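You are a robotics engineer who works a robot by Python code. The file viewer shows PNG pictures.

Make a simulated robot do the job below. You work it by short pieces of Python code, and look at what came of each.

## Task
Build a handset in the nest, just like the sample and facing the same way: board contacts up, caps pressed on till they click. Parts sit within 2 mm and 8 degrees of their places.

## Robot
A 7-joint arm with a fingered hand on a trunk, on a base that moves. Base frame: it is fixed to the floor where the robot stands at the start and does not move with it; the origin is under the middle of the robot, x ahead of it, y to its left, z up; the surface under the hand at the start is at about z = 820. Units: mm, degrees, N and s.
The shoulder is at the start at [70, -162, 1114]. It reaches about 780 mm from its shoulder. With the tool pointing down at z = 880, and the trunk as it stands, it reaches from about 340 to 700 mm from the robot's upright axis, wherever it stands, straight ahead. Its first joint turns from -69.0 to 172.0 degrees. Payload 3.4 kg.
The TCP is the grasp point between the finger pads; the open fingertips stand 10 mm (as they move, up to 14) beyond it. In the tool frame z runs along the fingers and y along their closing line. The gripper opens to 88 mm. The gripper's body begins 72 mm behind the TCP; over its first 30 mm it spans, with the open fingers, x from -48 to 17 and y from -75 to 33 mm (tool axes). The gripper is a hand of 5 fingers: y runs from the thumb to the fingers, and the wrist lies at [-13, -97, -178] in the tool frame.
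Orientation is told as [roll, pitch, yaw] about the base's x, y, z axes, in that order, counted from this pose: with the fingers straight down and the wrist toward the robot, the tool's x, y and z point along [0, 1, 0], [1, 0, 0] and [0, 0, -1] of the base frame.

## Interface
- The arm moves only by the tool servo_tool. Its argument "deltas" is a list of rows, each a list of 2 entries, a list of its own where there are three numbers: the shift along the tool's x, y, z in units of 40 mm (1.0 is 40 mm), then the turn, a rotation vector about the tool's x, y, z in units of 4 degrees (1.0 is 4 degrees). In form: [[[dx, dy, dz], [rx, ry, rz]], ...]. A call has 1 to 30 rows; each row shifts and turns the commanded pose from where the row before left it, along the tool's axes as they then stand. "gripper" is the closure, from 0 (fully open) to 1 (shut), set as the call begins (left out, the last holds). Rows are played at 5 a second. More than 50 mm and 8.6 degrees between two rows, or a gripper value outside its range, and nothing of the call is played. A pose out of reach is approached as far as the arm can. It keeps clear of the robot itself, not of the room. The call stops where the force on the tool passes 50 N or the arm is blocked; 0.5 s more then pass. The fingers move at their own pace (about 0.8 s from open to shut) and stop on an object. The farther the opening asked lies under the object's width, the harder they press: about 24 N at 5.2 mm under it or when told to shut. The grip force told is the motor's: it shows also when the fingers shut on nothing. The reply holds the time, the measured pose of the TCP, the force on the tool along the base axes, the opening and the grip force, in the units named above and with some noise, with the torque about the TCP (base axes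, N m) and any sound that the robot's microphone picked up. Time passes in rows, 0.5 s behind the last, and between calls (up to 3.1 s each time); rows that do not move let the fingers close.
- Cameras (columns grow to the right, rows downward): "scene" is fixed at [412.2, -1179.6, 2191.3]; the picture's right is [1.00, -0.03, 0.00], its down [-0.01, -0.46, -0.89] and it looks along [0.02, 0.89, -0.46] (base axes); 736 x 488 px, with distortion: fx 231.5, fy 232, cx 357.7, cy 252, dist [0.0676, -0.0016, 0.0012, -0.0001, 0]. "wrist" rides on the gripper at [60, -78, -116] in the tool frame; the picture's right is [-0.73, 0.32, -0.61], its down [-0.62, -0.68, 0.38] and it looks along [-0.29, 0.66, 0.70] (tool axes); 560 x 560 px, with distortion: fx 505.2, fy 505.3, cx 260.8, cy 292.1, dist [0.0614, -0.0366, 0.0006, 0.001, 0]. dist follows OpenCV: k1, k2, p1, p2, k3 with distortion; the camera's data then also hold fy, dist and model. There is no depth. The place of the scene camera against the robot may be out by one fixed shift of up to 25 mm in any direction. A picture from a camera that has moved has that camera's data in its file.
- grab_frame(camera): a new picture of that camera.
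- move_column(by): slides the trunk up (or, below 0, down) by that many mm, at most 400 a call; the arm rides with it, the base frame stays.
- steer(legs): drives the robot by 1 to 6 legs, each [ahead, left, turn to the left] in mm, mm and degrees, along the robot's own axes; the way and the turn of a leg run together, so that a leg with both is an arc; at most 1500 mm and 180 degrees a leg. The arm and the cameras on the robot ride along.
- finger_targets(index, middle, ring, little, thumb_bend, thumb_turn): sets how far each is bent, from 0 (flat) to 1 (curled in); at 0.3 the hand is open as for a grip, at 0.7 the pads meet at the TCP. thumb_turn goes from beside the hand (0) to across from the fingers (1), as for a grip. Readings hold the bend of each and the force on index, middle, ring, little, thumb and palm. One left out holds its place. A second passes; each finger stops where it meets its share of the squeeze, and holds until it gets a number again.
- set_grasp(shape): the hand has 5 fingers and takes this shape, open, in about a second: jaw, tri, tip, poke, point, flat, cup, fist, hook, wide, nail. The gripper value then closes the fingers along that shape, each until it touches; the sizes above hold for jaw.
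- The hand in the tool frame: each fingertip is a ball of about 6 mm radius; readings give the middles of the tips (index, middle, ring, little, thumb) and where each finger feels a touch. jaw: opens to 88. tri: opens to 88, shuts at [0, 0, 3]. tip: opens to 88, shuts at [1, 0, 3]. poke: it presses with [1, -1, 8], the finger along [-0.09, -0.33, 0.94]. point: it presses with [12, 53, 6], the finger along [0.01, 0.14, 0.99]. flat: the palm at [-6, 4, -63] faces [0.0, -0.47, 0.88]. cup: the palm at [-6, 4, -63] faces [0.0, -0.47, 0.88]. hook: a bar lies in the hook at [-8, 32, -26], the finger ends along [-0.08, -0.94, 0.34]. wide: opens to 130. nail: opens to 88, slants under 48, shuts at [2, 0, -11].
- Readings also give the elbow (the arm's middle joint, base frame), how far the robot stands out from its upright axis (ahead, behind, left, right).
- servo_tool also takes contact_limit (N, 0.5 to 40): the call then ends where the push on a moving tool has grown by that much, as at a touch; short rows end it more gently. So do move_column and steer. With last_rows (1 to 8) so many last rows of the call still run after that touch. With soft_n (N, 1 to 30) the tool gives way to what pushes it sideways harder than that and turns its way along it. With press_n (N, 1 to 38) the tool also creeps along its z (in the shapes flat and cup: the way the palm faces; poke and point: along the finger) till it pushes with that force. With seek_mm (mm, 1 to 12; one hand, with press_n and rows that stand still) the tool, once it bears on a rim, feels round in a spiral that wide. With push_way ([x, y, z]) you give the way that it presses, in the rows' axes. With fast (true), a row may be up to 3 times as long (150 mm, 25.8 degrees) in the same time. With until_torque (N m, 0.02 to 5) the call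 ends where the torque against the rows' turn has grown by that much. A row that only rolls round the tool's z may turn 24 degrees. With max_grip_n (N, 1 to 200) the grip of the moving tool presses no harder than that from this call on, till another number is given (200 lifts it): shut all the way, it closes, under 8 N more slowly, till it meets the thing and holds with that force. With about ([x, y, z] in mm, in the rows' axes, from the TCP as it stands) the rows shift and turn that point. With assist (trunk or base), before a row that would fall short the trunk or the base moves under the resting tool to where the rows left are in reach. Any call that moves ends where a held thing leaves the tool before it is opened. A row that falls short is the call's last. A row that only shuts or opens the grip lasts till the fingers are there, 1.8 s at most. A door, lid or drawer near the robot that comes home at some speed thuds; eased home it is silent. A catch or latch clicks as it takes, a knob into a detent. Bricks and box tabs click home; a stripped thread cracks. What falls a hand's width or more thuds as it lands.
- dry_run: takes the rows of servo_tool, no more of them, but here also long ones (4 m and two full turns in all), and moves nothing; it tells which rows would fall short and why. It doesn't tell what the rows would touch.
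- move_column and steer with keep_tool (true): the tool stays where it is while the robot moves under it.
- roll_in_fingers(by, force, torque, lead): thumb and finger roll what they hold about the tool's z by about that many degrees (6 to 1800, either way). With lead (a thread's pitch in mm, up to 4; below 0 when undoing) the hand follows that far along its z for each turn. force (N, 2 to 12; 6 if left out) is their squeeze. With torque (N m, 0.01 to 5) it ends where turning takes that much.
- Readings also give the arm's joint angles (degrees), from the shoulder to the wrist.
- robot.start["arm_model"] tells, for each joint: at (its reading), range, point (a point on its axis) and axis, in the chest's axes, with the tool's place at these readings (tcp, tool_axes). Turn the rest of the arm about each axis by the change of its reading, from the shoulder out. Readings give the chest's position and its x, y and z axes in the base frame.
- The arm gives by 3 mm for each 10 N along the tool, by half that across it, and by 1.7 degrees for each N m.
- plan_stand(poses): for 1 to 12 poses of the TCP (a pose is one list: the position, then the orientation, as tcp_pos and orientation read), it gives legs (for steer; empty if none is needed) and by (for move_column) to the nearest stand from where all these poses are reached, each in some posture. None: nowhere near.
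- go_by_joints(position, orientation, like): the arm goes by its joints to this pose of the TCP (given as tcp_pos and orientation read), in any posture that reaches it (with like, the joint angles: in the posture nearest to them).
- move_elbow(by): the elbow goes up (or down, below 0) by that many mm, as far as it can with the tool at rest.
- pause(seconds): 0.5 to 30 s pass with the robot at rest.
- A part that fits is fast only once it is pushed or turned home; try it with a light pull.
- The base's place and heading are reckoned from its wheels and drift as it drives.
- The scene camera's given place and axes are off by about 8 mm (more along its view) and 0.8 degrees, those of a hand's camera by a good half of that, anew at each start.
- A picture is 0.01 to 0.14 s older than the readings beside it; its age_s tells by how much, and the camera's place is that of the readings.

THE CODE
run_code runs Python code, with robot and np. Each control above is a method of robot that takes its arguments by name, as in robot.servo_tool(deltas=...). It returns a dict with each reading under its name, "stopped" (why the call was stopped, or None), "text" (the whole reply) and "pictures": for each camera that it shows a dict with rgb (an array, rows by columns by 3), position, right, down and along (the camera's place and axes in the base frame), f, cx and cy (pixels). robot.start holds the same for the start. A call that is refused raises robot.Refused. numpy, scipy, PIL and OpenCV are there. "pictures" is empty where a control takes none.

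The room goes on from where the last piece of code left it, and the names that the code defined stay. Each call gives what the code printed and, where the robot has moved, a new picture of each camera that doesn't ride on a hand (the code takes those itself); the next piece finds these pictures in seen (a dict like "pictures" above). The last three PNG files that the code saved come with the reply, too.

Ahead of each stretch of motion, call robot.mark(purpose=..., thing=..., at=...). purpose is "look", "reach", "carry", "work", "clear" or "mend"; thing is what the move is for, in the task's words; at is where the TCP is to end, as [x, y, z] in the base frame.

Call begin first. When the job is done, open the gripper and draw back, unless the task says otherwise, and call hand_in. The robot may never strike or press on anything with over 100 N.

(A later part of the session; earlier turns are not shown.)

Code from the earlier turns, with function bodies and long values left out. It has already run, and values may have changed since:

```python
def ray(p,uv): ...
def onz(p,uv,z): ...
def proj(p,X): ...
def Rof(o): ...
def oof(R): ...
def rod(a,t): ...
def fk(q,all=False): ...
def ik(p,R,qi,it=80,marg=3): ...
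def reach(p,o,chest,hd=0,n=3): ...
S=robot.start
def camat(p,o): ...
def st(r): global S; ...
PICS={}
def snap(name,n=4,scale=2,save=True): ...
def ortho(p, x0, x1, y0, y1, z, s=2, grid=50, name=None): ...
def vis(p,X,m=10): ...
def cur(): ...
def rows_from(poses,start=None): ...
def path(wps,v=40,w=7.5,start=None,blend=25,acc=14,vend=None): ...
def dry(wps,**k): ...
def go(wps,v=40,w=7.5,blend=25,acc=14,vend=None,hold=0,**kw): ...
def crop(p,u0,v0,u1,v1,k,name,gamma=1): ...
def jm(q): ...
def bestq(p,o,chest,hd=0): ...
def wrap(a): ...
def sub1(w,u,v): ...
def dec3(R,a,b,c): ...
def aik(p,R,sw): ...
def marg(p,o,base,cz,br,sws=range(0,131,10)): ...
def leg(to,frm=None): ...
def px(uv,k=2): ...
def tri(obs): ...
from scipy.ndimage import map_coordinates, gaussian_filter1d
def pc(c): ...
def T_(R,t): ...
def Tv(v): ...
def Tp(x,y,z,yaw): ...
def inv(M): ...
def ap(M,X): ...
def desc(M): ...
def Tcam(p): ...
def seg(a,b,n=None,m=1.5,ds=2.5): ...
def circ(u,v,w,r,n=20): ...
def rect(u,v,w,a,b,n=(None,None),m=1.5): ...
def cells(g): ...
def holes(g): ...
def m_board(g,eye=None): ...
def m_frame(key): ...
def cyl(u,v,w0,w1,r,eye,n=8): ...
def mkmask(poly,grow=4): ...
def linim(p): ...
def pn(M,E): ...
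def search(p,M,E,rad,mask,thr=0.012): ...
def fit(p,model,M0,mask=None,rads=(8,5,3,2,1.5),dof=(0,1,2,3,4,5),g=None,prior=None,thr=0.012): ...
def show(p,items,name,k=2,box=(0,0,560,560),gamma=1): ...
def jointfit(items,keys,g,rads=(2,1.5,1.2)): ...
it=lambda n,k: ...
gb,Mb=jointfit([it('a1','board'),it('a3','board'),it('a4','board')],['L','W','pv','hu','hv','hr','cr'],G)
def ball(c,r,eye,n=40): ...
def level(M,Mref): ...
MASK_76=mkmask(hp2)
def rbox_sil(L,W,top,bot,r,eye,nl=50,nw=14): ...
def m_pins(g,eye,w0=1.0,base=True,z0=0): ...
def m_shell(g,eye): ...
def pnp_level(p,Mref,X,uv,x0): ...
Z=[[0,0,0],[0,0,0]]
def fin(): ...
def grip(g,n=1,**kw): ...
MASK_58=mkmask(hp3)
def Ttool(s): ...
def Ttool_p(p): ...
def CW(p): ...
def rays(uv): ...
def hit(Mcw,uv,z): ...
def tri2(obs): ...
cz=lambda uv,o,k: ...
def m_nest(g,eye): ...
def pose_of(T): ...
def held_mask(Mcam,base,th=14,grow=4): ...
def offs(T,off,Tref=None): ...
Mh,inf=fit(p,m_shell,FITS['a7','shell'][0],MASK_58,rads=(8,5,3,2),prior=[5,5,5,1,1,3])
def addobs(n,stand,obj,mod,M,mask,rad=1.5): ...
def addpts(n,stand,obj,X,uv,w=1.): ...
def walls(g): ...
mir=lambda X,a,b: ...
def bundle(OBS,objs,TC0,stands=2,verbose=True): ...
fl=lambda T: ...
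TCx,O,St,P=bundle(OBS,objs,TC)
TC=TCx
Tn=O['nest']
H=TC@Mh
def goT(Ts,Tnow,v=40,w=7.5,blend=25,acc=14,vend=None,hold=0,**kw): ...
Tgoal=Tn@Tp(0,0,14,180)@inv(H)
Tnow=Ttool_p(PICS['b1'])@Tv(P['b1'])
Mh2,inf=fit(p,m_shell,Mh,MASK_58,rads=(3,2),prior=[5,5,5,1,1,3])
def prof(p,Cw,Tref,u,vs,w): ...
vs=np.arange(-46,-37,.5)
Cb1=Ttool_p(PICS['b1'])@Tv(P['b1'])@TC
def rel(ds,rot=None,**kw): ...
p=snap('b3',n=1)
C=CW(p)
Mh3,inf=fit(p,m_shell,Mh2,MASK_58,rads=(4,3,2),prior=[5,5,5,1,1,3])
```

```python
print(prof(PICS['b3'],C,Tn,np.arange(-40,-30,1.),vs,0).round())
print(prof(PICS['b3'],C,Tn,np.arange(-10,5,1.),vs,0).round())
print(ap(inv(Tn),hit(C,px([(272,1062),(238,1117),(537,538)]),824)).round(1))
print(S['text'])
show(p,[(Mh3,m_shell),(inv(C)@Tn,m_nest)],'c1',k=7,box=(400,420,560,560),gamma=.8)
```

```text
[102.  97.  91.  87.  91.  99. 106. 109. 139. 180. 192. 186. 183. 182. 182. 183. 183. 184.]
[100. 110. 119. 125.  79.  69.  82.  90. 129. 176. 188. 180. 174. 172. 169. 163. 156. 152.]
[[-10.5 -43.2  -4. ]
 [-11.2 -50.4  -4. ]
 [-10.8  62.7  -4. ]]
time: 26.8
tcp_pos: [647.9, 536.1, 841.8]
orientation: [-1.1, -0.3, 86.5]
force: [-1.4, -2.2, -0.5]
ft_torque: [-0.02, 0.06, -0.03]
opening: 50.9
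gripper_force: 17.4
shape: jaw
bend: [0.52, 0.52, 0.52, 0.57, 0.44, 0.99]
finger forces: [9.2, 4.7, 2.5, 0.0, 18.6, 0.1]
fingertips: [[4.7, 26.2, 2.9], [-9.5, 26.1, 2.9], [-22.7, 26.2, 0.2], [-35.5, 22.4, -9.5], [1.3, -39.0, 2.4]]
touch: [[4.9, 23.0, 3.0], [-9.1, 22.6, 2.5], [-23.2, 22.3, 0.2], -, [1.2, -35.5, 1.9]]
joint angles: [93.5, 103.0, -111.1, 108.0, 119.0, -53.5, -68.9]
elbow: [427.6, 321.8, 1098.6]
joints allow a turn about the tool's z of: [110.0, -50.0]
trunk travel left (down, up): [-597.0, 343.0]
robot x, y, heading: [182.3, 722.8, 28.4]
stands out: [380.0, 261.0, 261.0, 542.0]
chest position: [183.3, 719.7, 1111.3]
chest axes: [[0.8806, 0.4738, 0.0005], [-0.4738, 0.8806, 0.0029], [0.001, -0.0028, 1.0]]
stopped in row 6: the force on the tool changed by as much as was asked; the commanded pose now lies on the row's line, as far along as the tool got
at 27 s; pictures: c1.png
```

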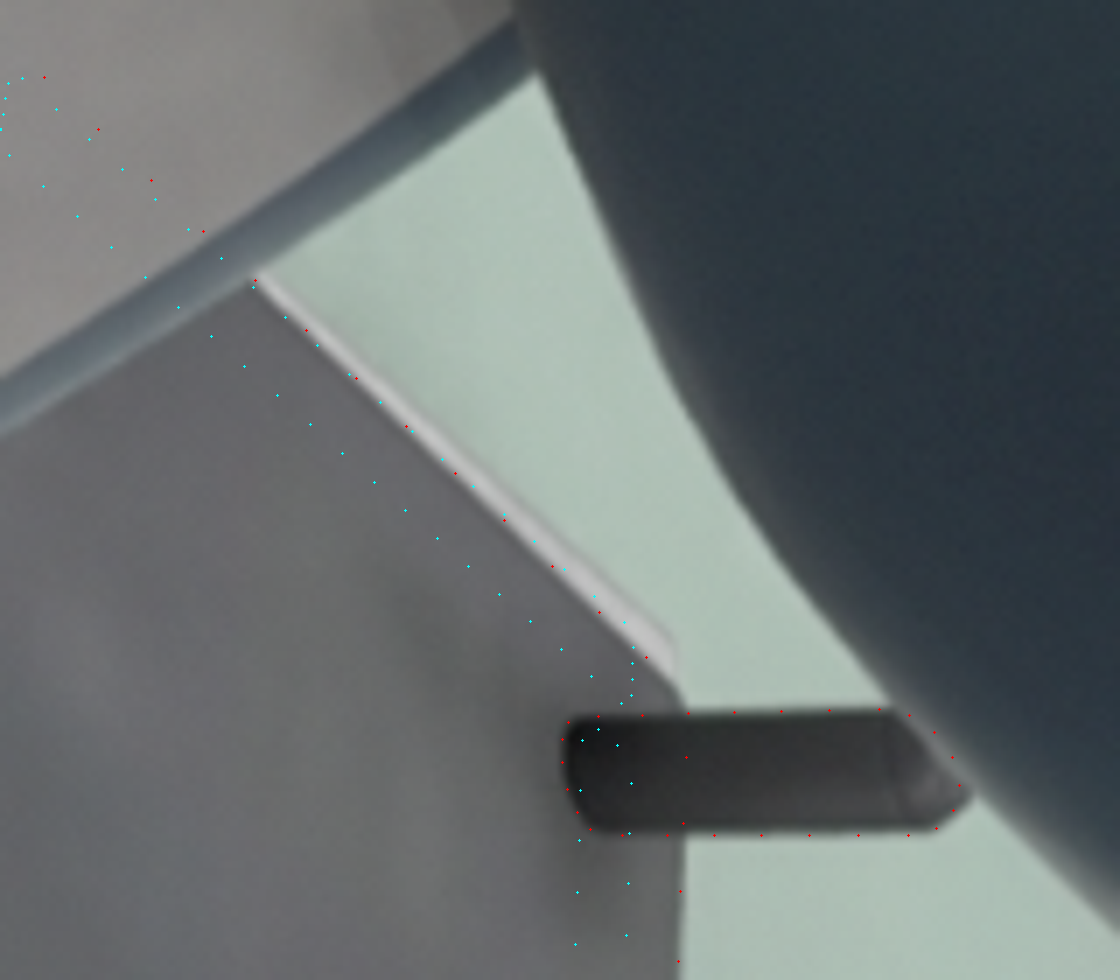

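```python
def relr(steps,**kw):
    "steps: (world shift, world rotvec in degrees)"
    R=cur()[1]; rows=[[(R.T@np.array(d,float)/40).tolist(),(R.T@np.array(a,float)/4).tolist()] for d,a in steps]
    return st(robot.servo_tool(deltas=rows,**kw))
relr([([.3,-.7,-.3],[0,0,.5])]+[([0,0,-1.2],[0,0,0])]*5,contact_limit=6); fin()
p=snap('b4',n=1); C=CW(p)
Mh4,inf=fit(p,m_shell,Mh3,MASK_58,rads=(6,4,3,2),prior=[5,5,5,1,1,3]); print('in hand',desc(TC@Mh4),inf['mad'],inf['inl'])
print('shell in nest frame',desc(inv(Tn)@C@Mh4))
print(prof(p,C,Tn,np.arange(-40,-30,1.),vs,0).round())
```

```text
{'time': 28.5, 'stopped': "stopped in row 6: the force on the tool changed by as much as was asked; the commanded pose now lies on the row's line, as far along as the tool got", 'tcp_pos': [647.7, 534.2, 840.1], 'orientation': [-1.1, -0.3, 86.6], 'force': [-0.2, -1.0, 1.2], 'opening': 50.9, 'gripper_force': 18.1, 'robot x, y, heading': [182.4, 722.8, 28.4], 'joint angles': [93.3, 102.8, -111.3, 107.6, 119.4, -53.3, -69.7]}
tips [[4.7, 26.2, 2.9], [-9.5, 26.1, 2.9], [-22.7, 26.2, 0.2], [-35.5, 22.4, -9.5], [1.3, -39.0, 2.4]] ff [9.9, 5.6, 3.0, 0.2, 18.6, 0.1] tq [0.0, 0.02, 0.04]
in hand [  -4.05   -7.01   -5.25 -179.8     2.16    1.16] 0.147 0.9
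shell in nest frame [   0.93   -0.42   16.63   -0.13   -1.08 -179.88]
[ 93.  88.  85.  91.  99. 105. 109. 148. 183. 193. 183. 181. 181. 181. 182. 183. 182. 182.]
at 28 s; pictures: scene, b4.png
```

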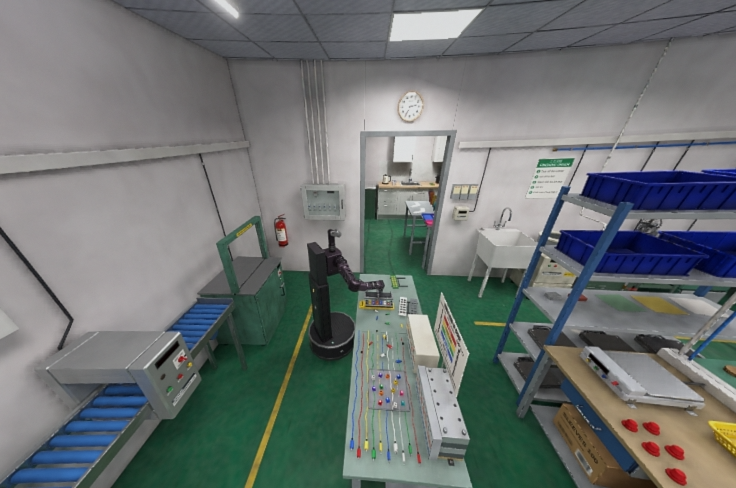

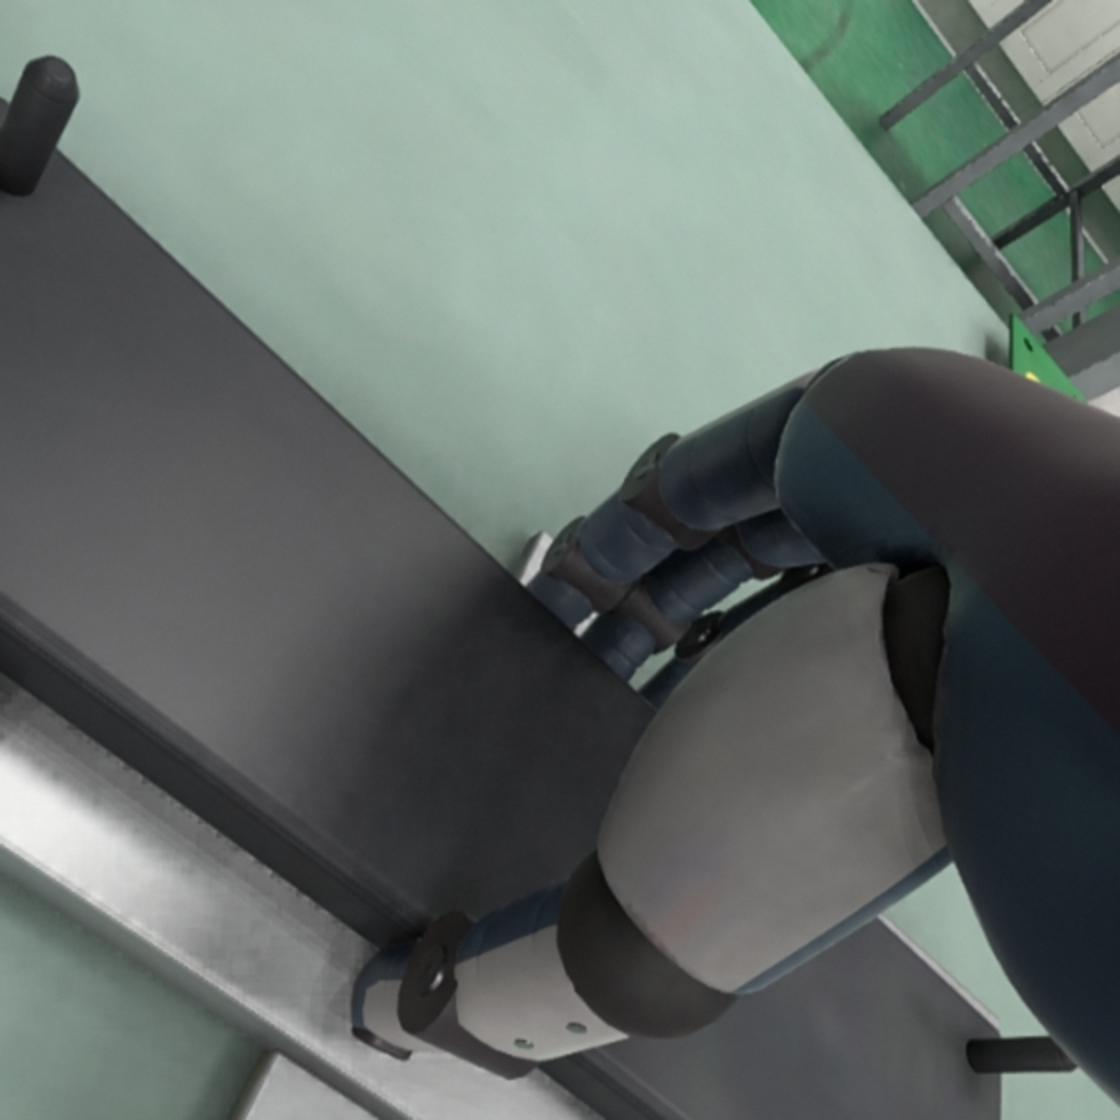

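```python
robot.mark(purpose='clear',thing='back shell',at=S['tcp_pos'])
grip(0.14)
p=snap('b5',n=1); C=CW(p)
Mh5,inf=fit(p,m_shell,inv(C)@Tn@Tp(0,0,14.5,180),MASK_76,rads=(10,6,4,3,2),prior=[5,5,5,1,1,3]); print(inf['mad'],inf['inl'])
print('shell in nest frame',desc(inv(Tn)@C@Mh5))
print(prof(p,C,Tn,np.arange(-40,-30,1.),vs,0).round())
show(p,[(Mh5,m_shell),(inv(C)@Tn,m_nest)],'b5',gamma=.8)
```

```text
{'time': 29.8, 'stopped': None, 'tcp_pos': [647.4, 536.5, 839.0], 'orientation': [-1.1, -0.3, 86.6], 'force': [0.2, -1.3, -0.7], 'opening': 74.7, 'gripper_force': 0.1, 'robot x, y, heading': [182.3, 722.8, 28.4], 'joint angles': [93.3, 102.8, -111.3, 107.7, 119.3, -53.2, -69.5]}
tips [[5.1, 44.8, 3.7], [-9.4, 44.2, 2.9], [-22.6, 43.1, 0.4], [-36.0, 41.2, -13.0], [0.4, -44.0, 2.0]] ff [0.1, 0.1, 0.0, 0.0, 0.0, 0.0] tq [0.03, 0.0, 0.0]
0.164 0.92
shell in nest frame [   0.6     0.35   14.29    0.06   -0.09 -179.88]
[ 94.  90.  87.  85.  88.  96. 103. 107. 127. 181. 186. 186. 182. 182. 182. 181. 182. 182.]
at 30 s; pictures: scene, b5.png
```

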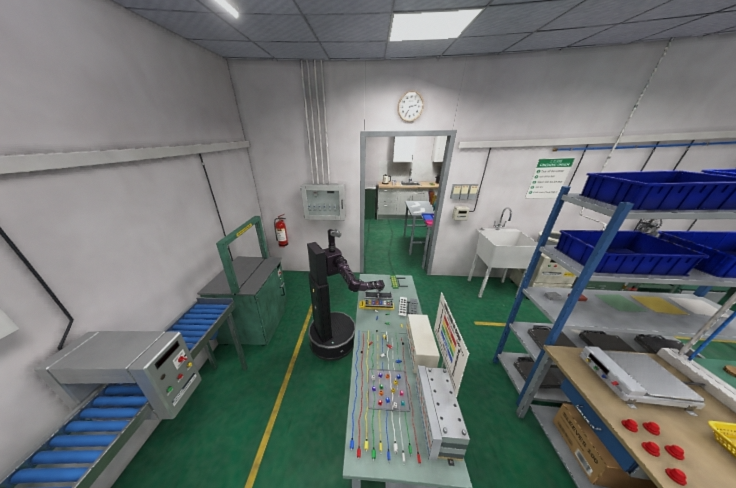

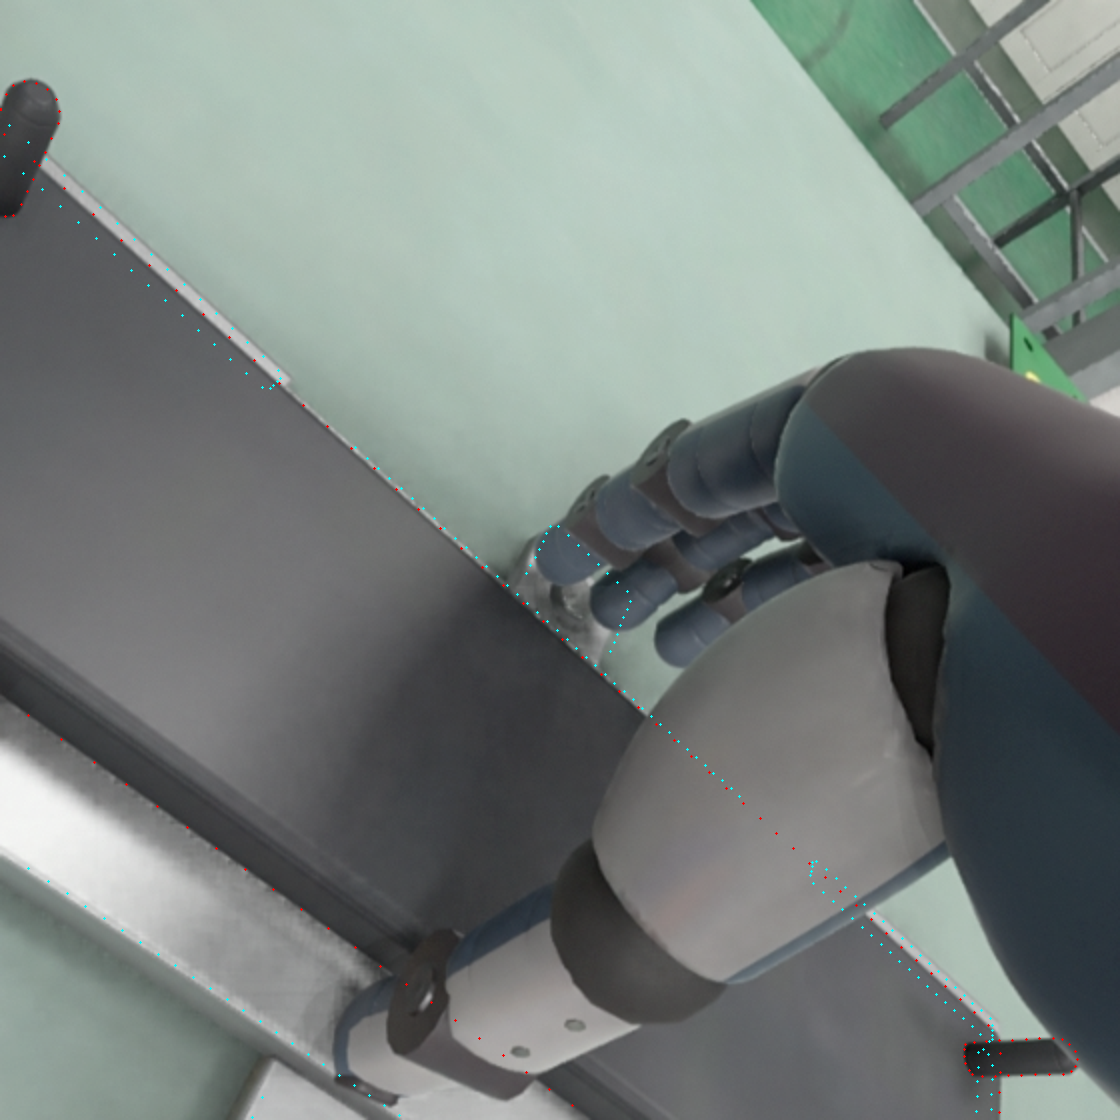

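```python
Tt45=Ttool_p(PICS['b4'])@Tv(0.5*np.r_[(inv(Ttool_p(PICS['b4']))@Ttool_p(PICS['b5']))[:3,3],0,0,0])
Ts=fl(Tt45@TC@Mh5@Tp(0,0,0,180)); print('shell in nest',desc(Ts))
def tipfit(n,idx=(0,1,2),r=5.2,TCu=None):
    p=PICS[n]; ft=np.array(p['S']['fingertips']); out=[]
    TCu=TC if TCu is None else TCu
    for i in idx:
        def mod(g,eye):
            E=ball([0,0,0],r,eye,48); uv,nn,t=pn(inv(TCu)@Tp(*ft[i],0),E); c=pc(ap(inv(TCu),[ft[i]]))[0]; d=uv-c; d/=np.linalg.norm(d,axis=1)[:,None]
            return E[d@np.array([-.75,.66])>-.1]
        M,inf=fit(p,mod,inv(TCu)@Tp(*ft[i],0),None,rads=(4,3,2),dof=(0,2),thr=.005)
        out.append((TCu@M)[:3,3]-ft[i]); 
    return np.array(out),inf['mad']
res=[]
for r in (4.8,5.2,5.6):
  res=[]
  for n in ['start','a1','a2','a3','a5','a6','b5']:
    if 'S' not in PICS[n]: PICS[n]['S']=robot.start
    o,m=tipfit(n,r=r); res.append(np.r_[o.mean(0),m])
  print(r,np.mean(res,0).round(2),np.std(res,0).round(2))
p=PICS['a6']; show(p,[(inv(TC),np.vstack([ball(c,5.2,TC[:3,3]) for c in p['S']['fingertips']]))],'c1',k=4,box=(140,220,400,560),gamma=.7)
```

```text
shell in nest [650.8  527.44 842.42   0.     0.    -4.45]
4.8 [-0.45 -0.    1.32  0.24] [0.44 0.   0.49 0.08]
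5.2 [-0.06 -0.    1.28  0.21] [0.18 0.   0.72 0.13]
5.6 [-0.02 -0.    1.49  0.18] [0.09 0.   0.12 0.06]
at 30 s; pictures: c1.png
```

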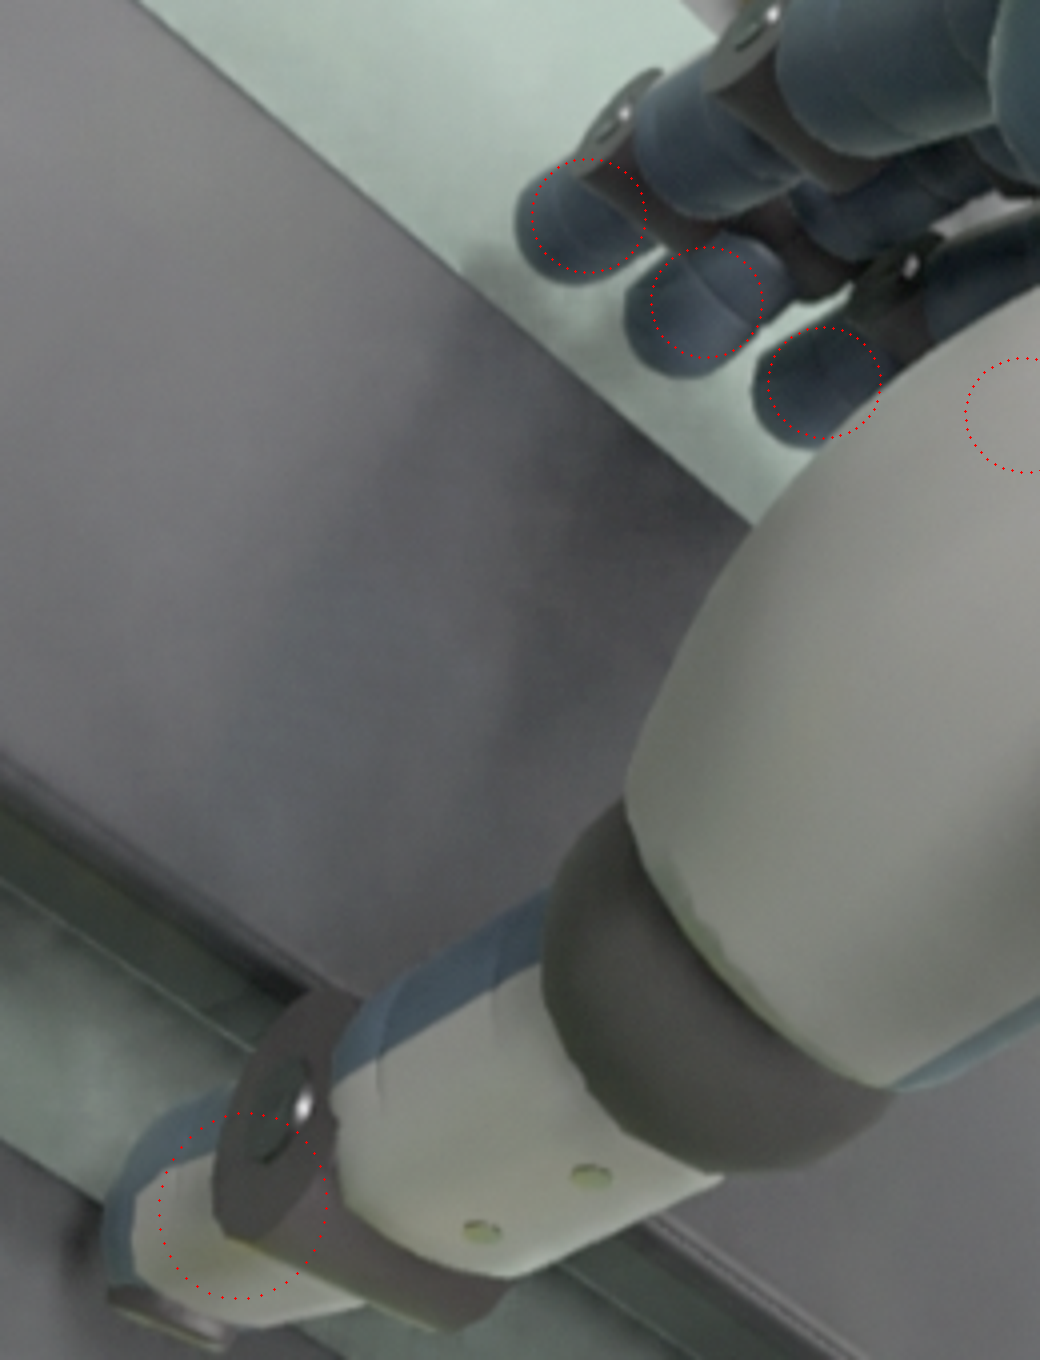

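```python
TC=Tv([0,0,-1.4,0,0,0])@TC
up=Tp(0,0,1.4,0)
O={k:up@v for k,v in O.items()}; Tn=O['nest']; Ts=up@Ts
FLIP=Tv([0,0,0,180,0,0])
def grasp_plate(Tobj,ztool,x=-5,yawoff=1.2):
    "tool pose so that the plate's top middle lies at (x,0,ztool) of the tool"
    return Tobj@inv(Tv([x,0,ztool,0,0,yawoff])@FLIP)
Tg_=grasp_plate(O['board'],1.6); print(pose_of(Tg_))
p0,R_=cur(); pv,ov=pose_of(Tp(0,0,28,0)@Tg_)
wps=[(p0+[0,0,62],oof(R_)),((p0+pv)/2*[1,1,0]+[0,0,910],(oof(R_)+ov)/2),(pv+[-8,-8,28],ov),(pv,ov)]
print(dry(wps))
robot.mark(purpose='reach',thing='board',at=pose_of(Tg_)[0].tolist())
go(wps,vend=6)
p=snap('c0',n=1); C=CW(p)
Mc0,inf=fit(p,m_board,inv(C)@O['board'],MASK_76,rads=(8,5,3,2,1.5)); print(desc(C@Mc0),desc(O['board']),inf['mad'],inf['inl'],inf['n'])
show(p,[(Mc0,m_board)],'c0')
```

```text
(array([830.64791473, 750.01392754, 833.20471386]), array([ 0.        ,  0.        , -0.67805338]))
(17, 'every row is in reach\nfingertips at the last pose, as now bent (base frame): [[873.0, 754.0, 858.0], [873.0, 740.0, 858.0], [873.0, 726.0, 861.0], [871.0, 713.0, 874.0], [785.0, 750.0, 858.0]]')
{'time': 34.4, 'stopped': None, 'tcp_pos': [828.4, 749.2, 861.2], 'orientation': [-0.1, 0.0, -0.5], 'force': [-0.8, 0.8, -0.3], 'opening': 74.3, 'gripper_force': 0.0, 'robot x, y, heading': [182.3, 722.8, 28.4], 'joint angles': [85.4, 52.7, -97.3, 92.9, 49.4, -69.3, 79.9]}
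[830.94 744.9  830.91   0.33   0.07  88.06] [830.59 745.01 831.6    0.     0.    88.12] 0.166 0.94 257
at 34 s; pictures: scene, c0.png
```

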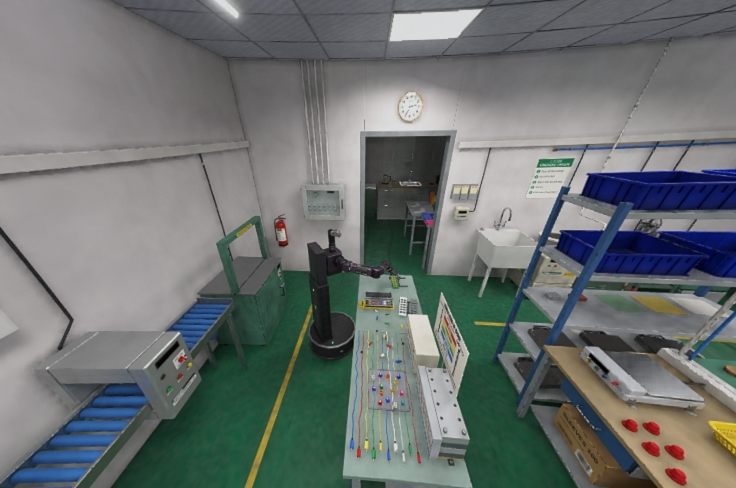

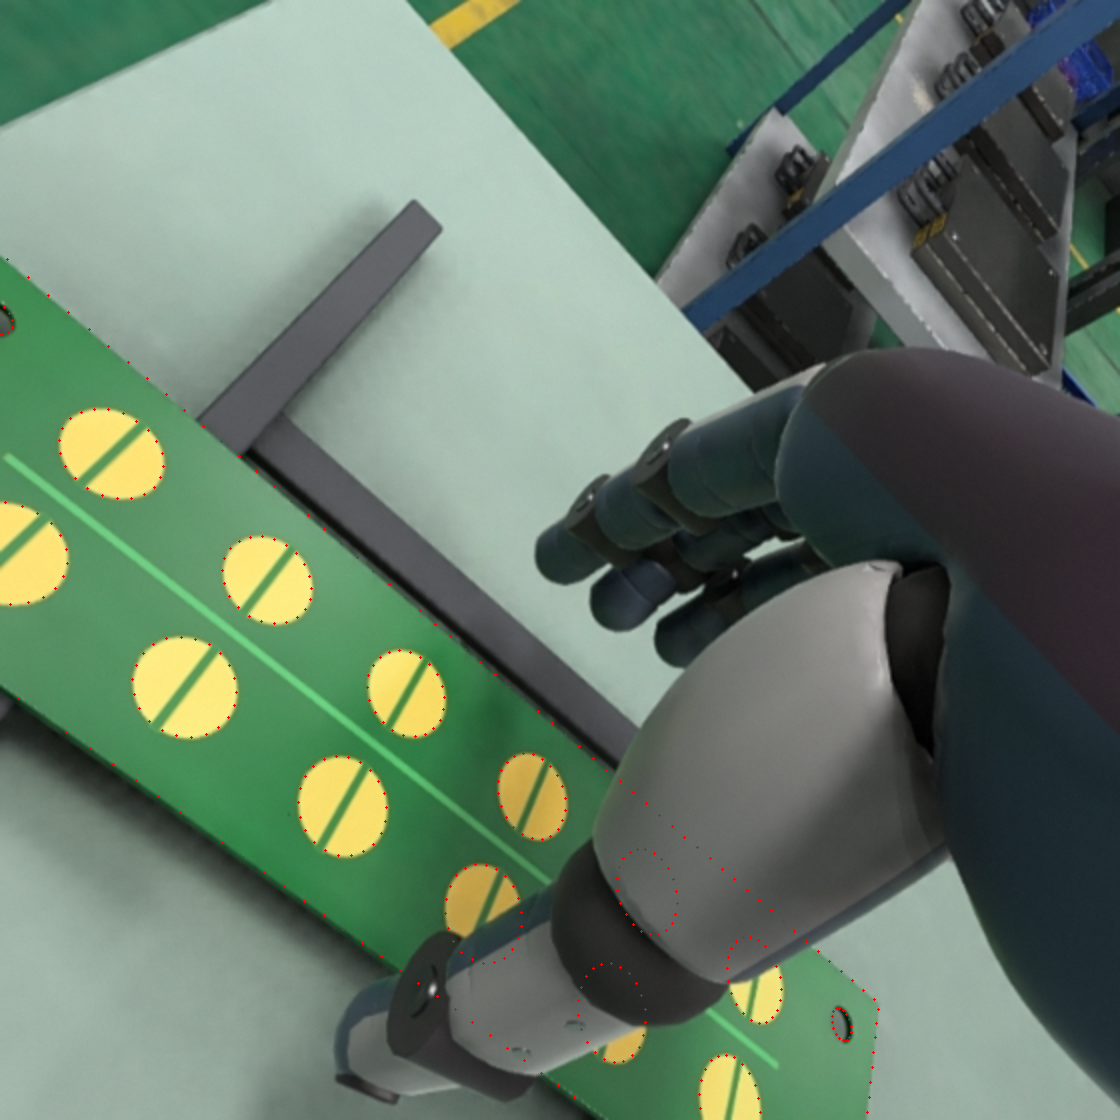

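```python
Tb=O['board']
Cs={'c0':Tb@inv(Mc0),'a4':Tb@inv(Mb[2]),'a1':Tb@inv(Mb[0])}
def edges(n,us,vs,w):
    pr=prof(PICS[n],Cs[n],Tb,us,vs,w); g=gaussian_filter1d(pr,1.5,order=1)
    k=[i for i in range(1,len(g)-1) if abs(g[i])>=abs(g[i-1]) and abs(g[i])>abs(g[i+1]) and abs(g[i])>1]
    return [(round(vs[i],1),round(g[i],1)) for i in k]
vv=np.arange(-65,-28,.2)
for w in (-2,-4,-6,-8):
    print(w,'c0',edges('c0',np.arange(20,50,2.),vv,w)); print(w,'a4',edges('a4',np.arange(0,50,2.),vv,w))
```

```text
-2 c0 [(np.float64(-45.4), np.float64(-10.6)), (np.float64(-34.2), np.float64(-8.6)), (np.float64(-31.8), np.float64(9.4)), (np.float64(-30.4), np.float64(8.6))]
-2 a4 [(np.float64(-62.6), np.float64(1.3)), (np.float64(-56.8), np.float64(2.1)), (np.float64(-54.8), np.float64(2.1)), (np.float64(-47.8), np.float64(-6.3)), (np.float64(-36.6), np.float64(-8.0)), (np.float64(-35.2), np.float64(11.1)), (np.float64(-32.6), np.float64(2.3)), (np.float64(-29.6), np.float64(-4.6))]
-4 c0 [(np.float64(-47.2), np.float64(-10.5)), (np.float64(-35.8), np.float64(-8.5)), (np.float64(-33.4), np.float64(9.5)), (np.float64(-32.0), np.float64(8.6))]
-4 a4 [(np.float64(-63.6), np.float64(1.2)), (np.float64(-57.6), np.float64(2.1)), (np.float64(-55.6), np.float64(2.0)), (np.float64(-48.8), np.float64(-6.2)), (np.float64(-37.4), np.float64(-7.8)), (np.float64(-36.0), np.float64(11.1)), (np.float64(-33.4), np.float64(2.3)), (np.float64(-30.4), np.float64(-5.1))]
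-6 c0 [(np.float64(-49.0), np.float64(-10.4)), (np.float64(-37.4), np.float64(-8.4)), (np.float64(-35.0), np.float64(9.1)), (np.float64(-33.6), np.float64(8.7))]
-6 a4 [(np.float64(-64.6), np.float64(1.2)), (np.float64(-59.8), np.float64(2.0)), (np.float64(-58.4), np.float64(2.0)), (np.float64(-56.4), np.float64(2.0)), (np.float64(-49.6), np.float64(-6.2)), (np.float64(-38.2), np.float64(-7.7)), (np.float64(-36.8), np.float64(11.1)), (np.float64(-34.2), np.float64(2.3)), (np.float64(-31.2), np.float64(-5.1))]
-8 c0 [(np.float64(-50.8), np.float64(-10.3)), (np.float64(-39.2), np.float64(-8.3)), (np.float64(-36.6), np.float64(9.0)), (np.float64(-35.2), np.float64(8.7))]
-8 a4 [(np.float64(-60.6), np.float64(2.0)), (np.float64(-58.8), np.float64(2.0)), (np.float64(-57.4), np.float64(2.0)), (np.float64(-50.6), np.float64(-6.1)), (np.float64(-39.0), np.float64(-7.6)), (np.float64(-37.6), np.float64(11.0)), (np.float64(-35.0), np.float64(2.2)), (np.float64(-32.0), np.float64(-5.1))]
at 34 s; pictures: none, as the robot has not moved
```

```python
Tb=fl(C@Mc0); Tnow=Ttool_p(p)
Tg_=Tp(-1.5,0,0,0)@grasp_plate(Tb,2.0)
goT([Tg_],Tnow,v=14,acc=8,vend=4,gripper=0.21); fin()
p=snap('c1',n=1); C=CW(p)
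Mc1,inf=fit(p,m_board,inv(C)@Tb,MASK_76,rads=(8,5,3,2,1.5)); print('in tool',desc(TC@Mc1),inf['mad'],inf['inl'],inf['n'])
```

```text
{'time': 35.4, 'stopped': None, 'tcp_pos': [830.4, 749.6, 833.9], 'orientation': [-0.1, 0.0, -0.5], 'force': [0.0, -0.3, 0.4], 'opening': 71.0, 'gripper_force': 0.0, 'robot x, y, heading': [182.3, 722.8, 28.4], 'joint angles': [82.8, 51.5, -99.2, 90.7, 47.1, -65.8, 82.0]}
tips [[4.9, 40.7, 2.6], [-9.6, 40.4, 3.1], [-23.8, 41.9, 0.2], [-34.4, 39.1, -12.3], [-0.6, -41.2, 3.2]] ff [0.1, 0.5, 0.0, 0.0, 0.0, 0.0] tq [0.0, 0.01, 0.01]
in tool [  -4.78    0.75    2.2  -179.9     0.01    1.49] 0.189 0.93 261
at 35 s; pictures: scene, c1.png
```

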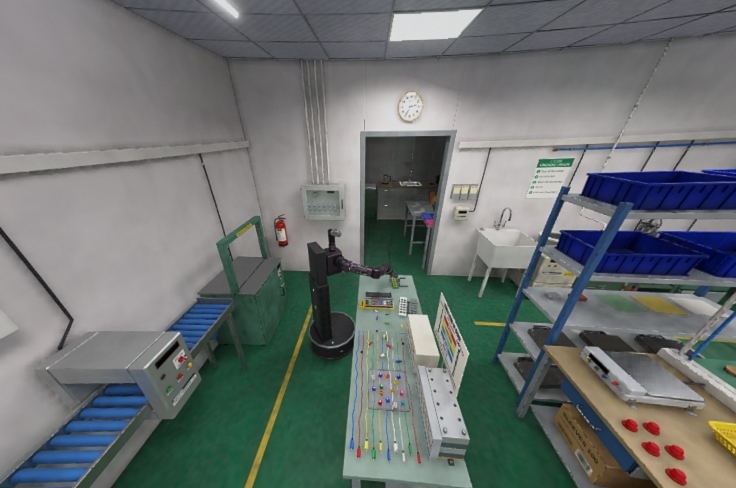

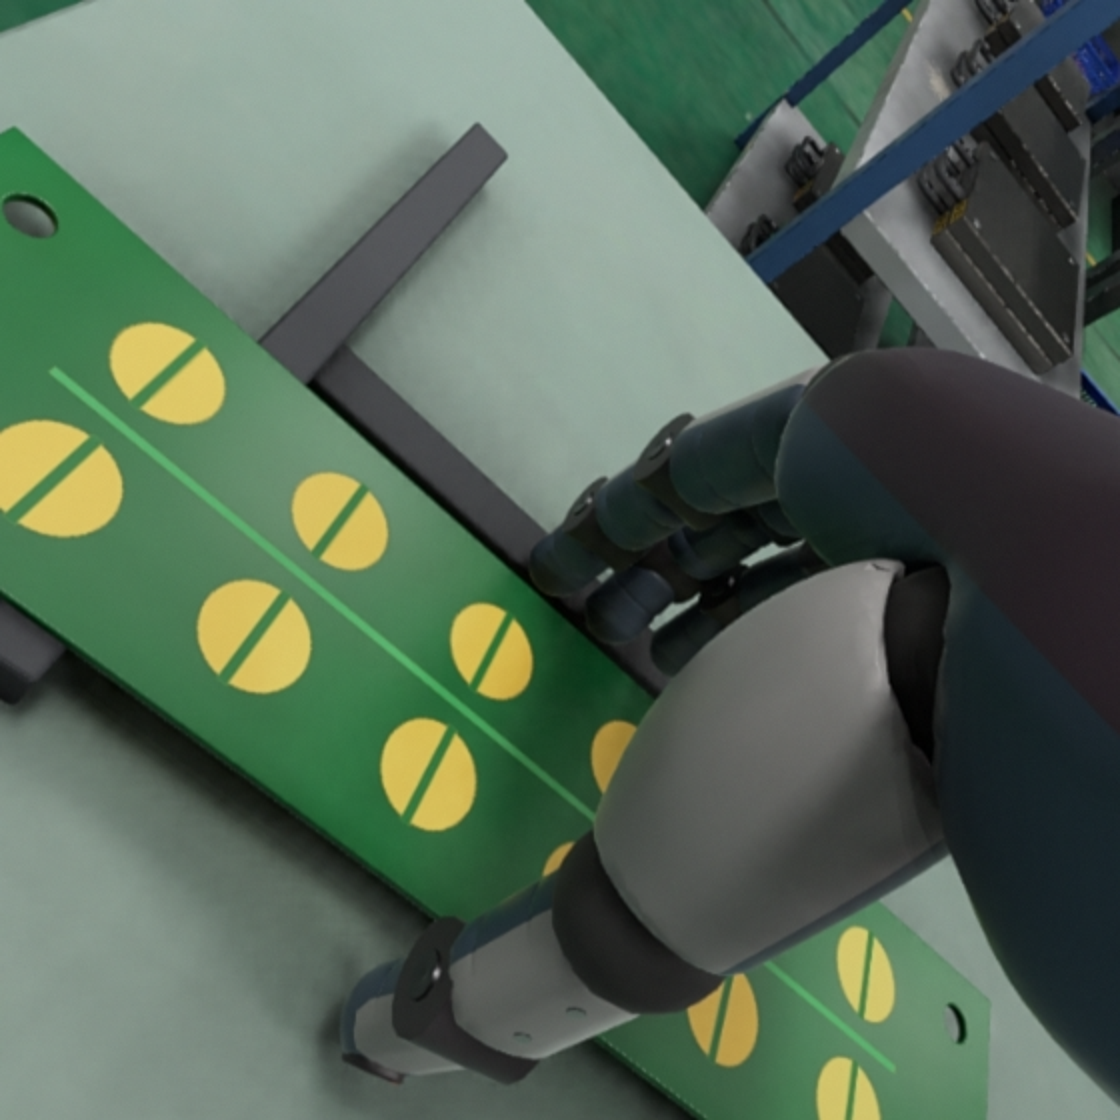

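```python
grip(1.0,max_grip_n=12)
p=snap('c2',n=1); C=CW(p)
Mc2,inf=fit(p,m_board,Mc1,MASK_58,rads=(12,8,5,3,2,1.5)); print('in tool',desc(TC@Mc2),inf['mad'],inf['inl'],inf['n']); print(S['touch'])
```

```text
{'time': 36.8, 'stopped': None, 'tcp_pos': [830.1, 749.6, 834.0], 'orientation': [-0.1, 0.0, -0.5], 'force': [0.7, 0.5, 0.2], 'opening': 53.6, 'gripper_force': 12.4, 'robot x, y, heading': [182.3, 722.8, 28.4], 'joint angles': [82.8, 51.5, -99.2, 90.7, 47.1, -65.9, 82.1]}
tips [[5.3, 30.0, 2.8], [-8.7, 31.6, 3.7], [-22.8, 29.0, 0.0], [-34.8, 27.9, -10.6], [0.2, -35.4, 2.5]] ff [5.1, 1.6, 1.9, 0.1, 8.6, 0.1] tq [-0.01, -0.03, -0.03]
in tool [  -4.67   -3.24    2.2  -179.8     0.04    2.53] 0.171 0.88 247
[[5.2, 26.3, 2.5], [-9.9, 25.5, 3.1], [-23.0, 26.1, 1.6], None, [0.8, -31.5, 2.1]]
at 37 s; pictures: scene, c2.png
```

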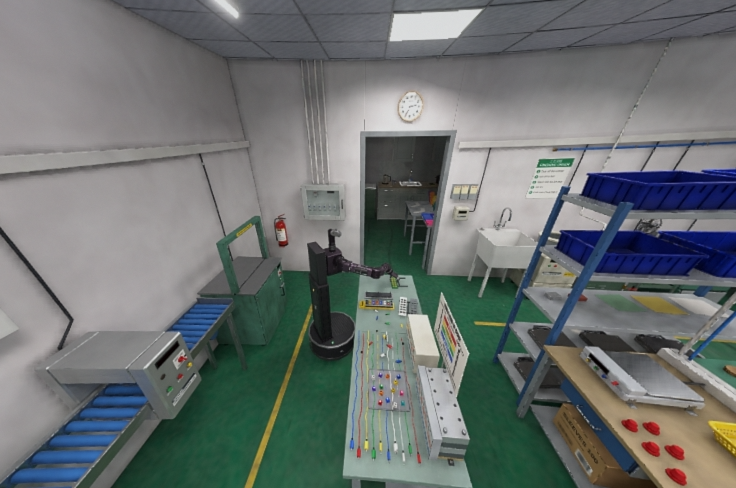

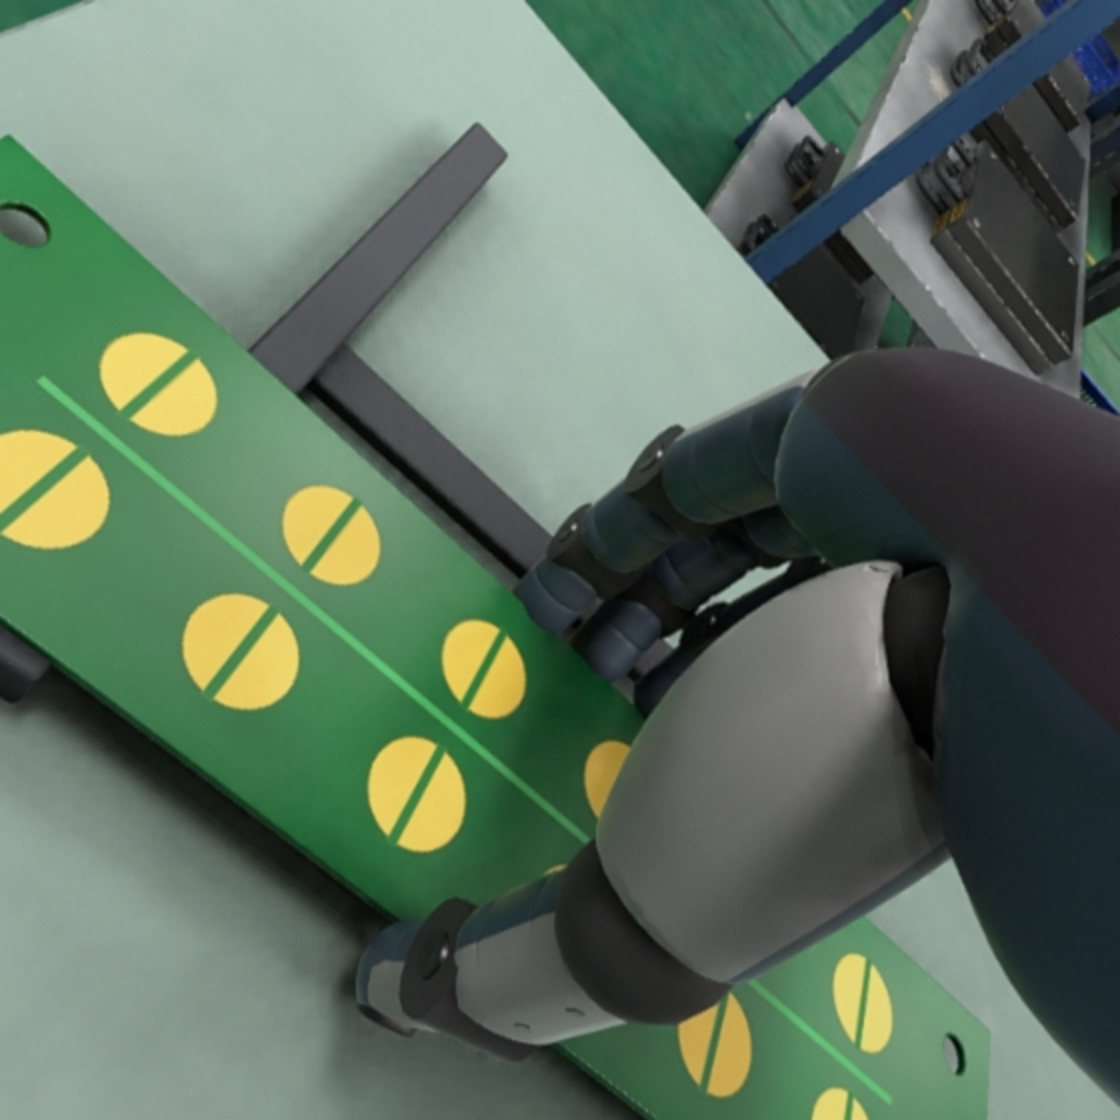

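```python
H=TC@Mc2
Tgoal=Ts@Tp(0,0,2,180)@inv(H); print(pose_of(Tgoal))
p0,R_=cur(); pv,ov=pose_of(offs(Tgoal,[0,0,29],Ts))
wps=[(p0+[0,0,60],oof(R_)),((p0+pv)/2*[1,1,0]+[0,0,915],(oof(R_)+ov)/2),(pv+[8,8,28],ov),(pv,ov)]
print(dry(wps))
robot.mark(purpose='carry',thing='board',at=pose_of(Tgoal)[0].tolist())
go(wps,acc=10,vend=5); fin()
p=snap('c3',n=1); C=CW(p)
Mc3,inf=fit(p,m_board,Mc2,MASK_58,rads=(12,8,5,3,2,1.5)); print('in tool',desc(TC@Mc3),inf['mad'],inf['inl'],inf['n'])
print('board in shell frame',desc(inv(Ts)@C@Mc3))
def extract(p,Mref,a,b,rad=6,n=20):
    E=seg(a,b,n,0.01); ok,q,nn=search(p,Mref,E,rad,None,.004)
    X=hit(inv(Mref),q[ok],a[2]); ax=0 if abs(b[0]-a[0])<abs(b[1]-a[1]) else 1
    return np.round([np.median(X[:,ax]),np.std(X[:,ax]),np.polyfit(X[:,1-ax],X[:,ax],1)[0]*57.3,ok.sum()],2)
Mref=Mh5@Tp(0,0,0,180)
print('nest edge',extract(PICS['b5'],Mref,[-45,-42.2,-14],[-16,-42.2,-14],3))
print('lug edge',extract(PICS['b5'],Mref,[-11.5,-45,-18],[-11.5,-50,-18],5))
print('shell foot',extract(PICS['b5'],Mref,[-45,-29,-12],[-10,-29,-12],4))
def m_ref(g,eye): return np.vstack([seg([-70,-42.2,-14],[10,-42.2,-14],40),seg([-11.5,-44,-18],[-11.5,-60,-18],12),seg([-70,-29,-12],[10,-29,-12],40)])
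show(p,[(Mc3,m_board),(inv(C)@Ts,m_ref),(inv(C)@Ts,m_pins)],'c3')
```

```text
(array([646.24604697, 530.83387715, 848.02356259]), array([-0.05284731, -0.198253  , 88.07856028]))
(17, 'every row is in reach\nfingertips at the last pose, as now bent (base frame): [[642.0, 561.0, 873.0], [656.0, 562.0, 873.0], [670.0, 559.0, 876.0], [682.0, 558.0, 886.0], [643.0, 495.0, 873.0]]')
{'time': 41.8, 'stopped': None, 'tcp_pos': [645.4, 531.8, 874.5], 'orientation': [-0.4, -0.1, 87.9], 'force': [1.1, -0.5, -0.2], 'opening': 39.8, 'gripper_force': 11.8, 'robot x, y, heading': [182.3, 722.8, 28.4], 'joint angles': [86.4, 104.0, -98.5, 108.6, 121.4, -59.6, -67.7]}
tips [[5.1, 23.7, 2.6], [-8.4, 25.9, 3.7], [-22.9, 25.8, 0.7], [-35.2, 26.6, -9.9], [0.8, -26.0, 2.6]] ff [0.1, 0.0, 0.1, 0.1, 0.0, 0.1] tq [-0.01, -0.01, -0.01]
in tool [  -2.76   -2.43    2.49 -172.14   -1.98    4.31] 0.541 0.58 52
board in shell frame [ -2.66   1.73  28.08   7.77   2.41 178.02]
nest edge [-42.16   0.04  -0.2   20.  ]
lug edge [-12.02   0.03  -0.68  18.  ]
shell foot [-28.62   0.04  -0.11  20.  ]
at 42 s; pictures: scene, c3.png
```

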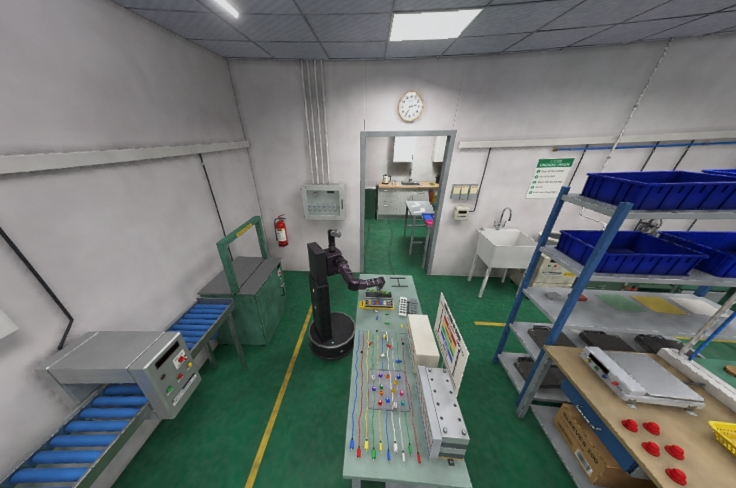

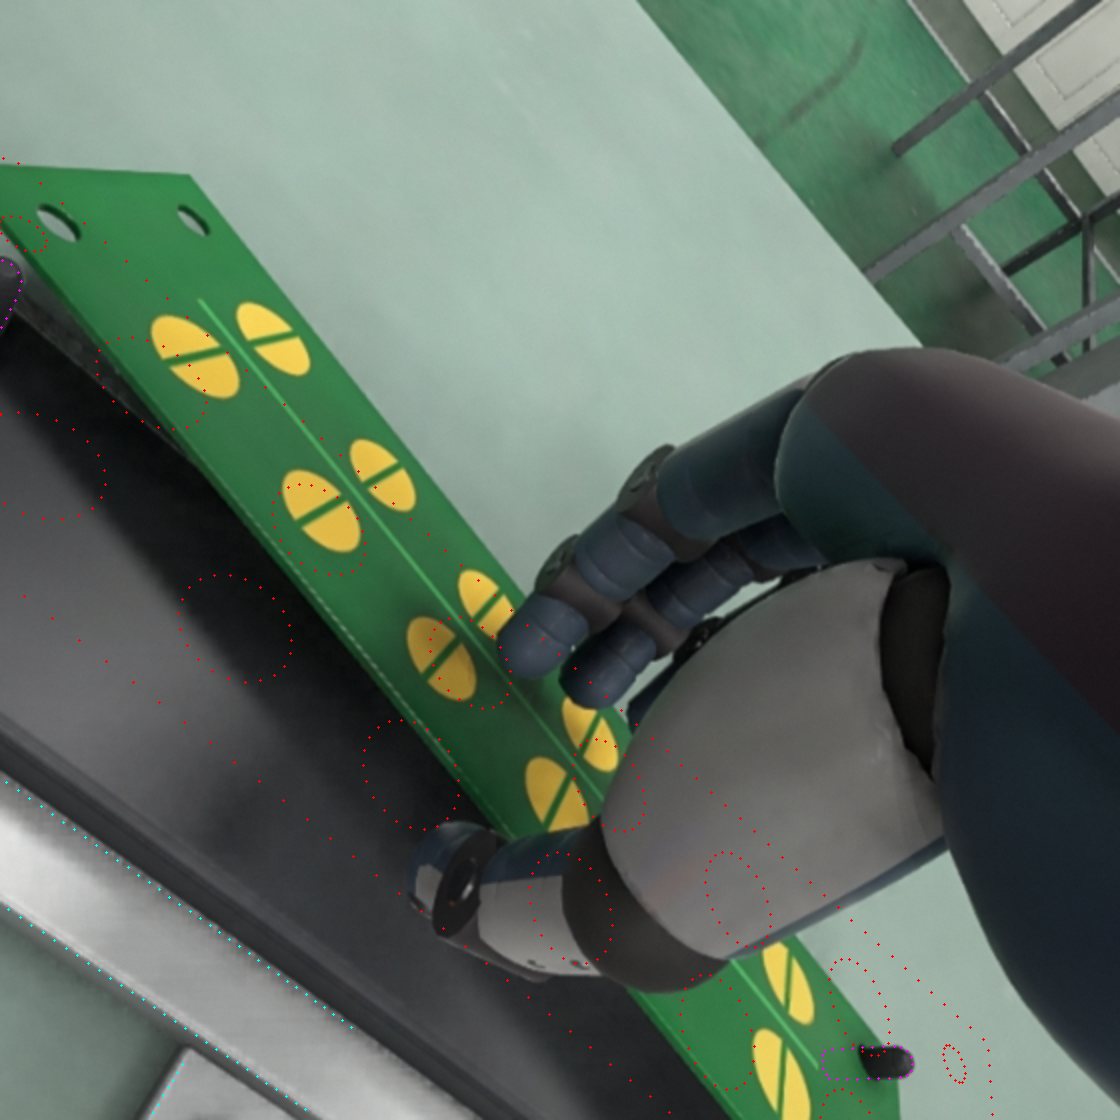

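```python
print(S['text'])
r=robot.grab_frame(camera='wrist'); p=snap('c4',n=1)
print(p['position'],PICS['c3']['position'],p['age_s'],PICS['c3']['age_s'])
crop(seen['scene'],345,270,425,320,12,'s1')
```

```text
time: 41.8
tcp_pos: [645.4, 531.8, 874.5]
orientation: [-0.4, -0.1, 87.9]
force: [1.1, -0.5, -0.2]
ft_torque: [-0.01, -0.01, -0.01]
opening: 39.8
gripper_force: 11.8
shape: jaw
bend: [0.54, 0.52, 0.53, 0.54, 0.52, 1.0]
finger forces: [0.1, 0.0, 0.1, 0.1, 0.0, 0.1]
fingertips: [[5.1, 23.7, 2.6], [-8.4, 25.9, 3.7], [-22.9, 25.8, 0.7], [-35.2, 26.6, -9.9], [0.8, -26.0, 2.6]]
joint angles: [86.4, 104.0, -98.5, 108.6, 121.4, -59.6, -67.7]
elbow: [420.7, 319.4, 1106.9]
joints allow a turn about the tool's z of: [110.0, -30.0]
trunk travel left (down, up): [-597.0, 343.0]
robot x, y, heading: [182.3, 722.8, 28.4]
stands out: [378.0, 261.0, 261.0, 543.0]
chest position: [181.8, 720.3, 1109.0]
chest axes: [[0.8806, 0.4738, 0.0002], [-0.4738, 0.8806, 0.0026], [0.001, -0.0024, 1.0]]
[582.3 455.6 988.5] [582.2 455.7 988.5] 0.035 0.033
at 43 s; pictures: c4.png, s1.png
```

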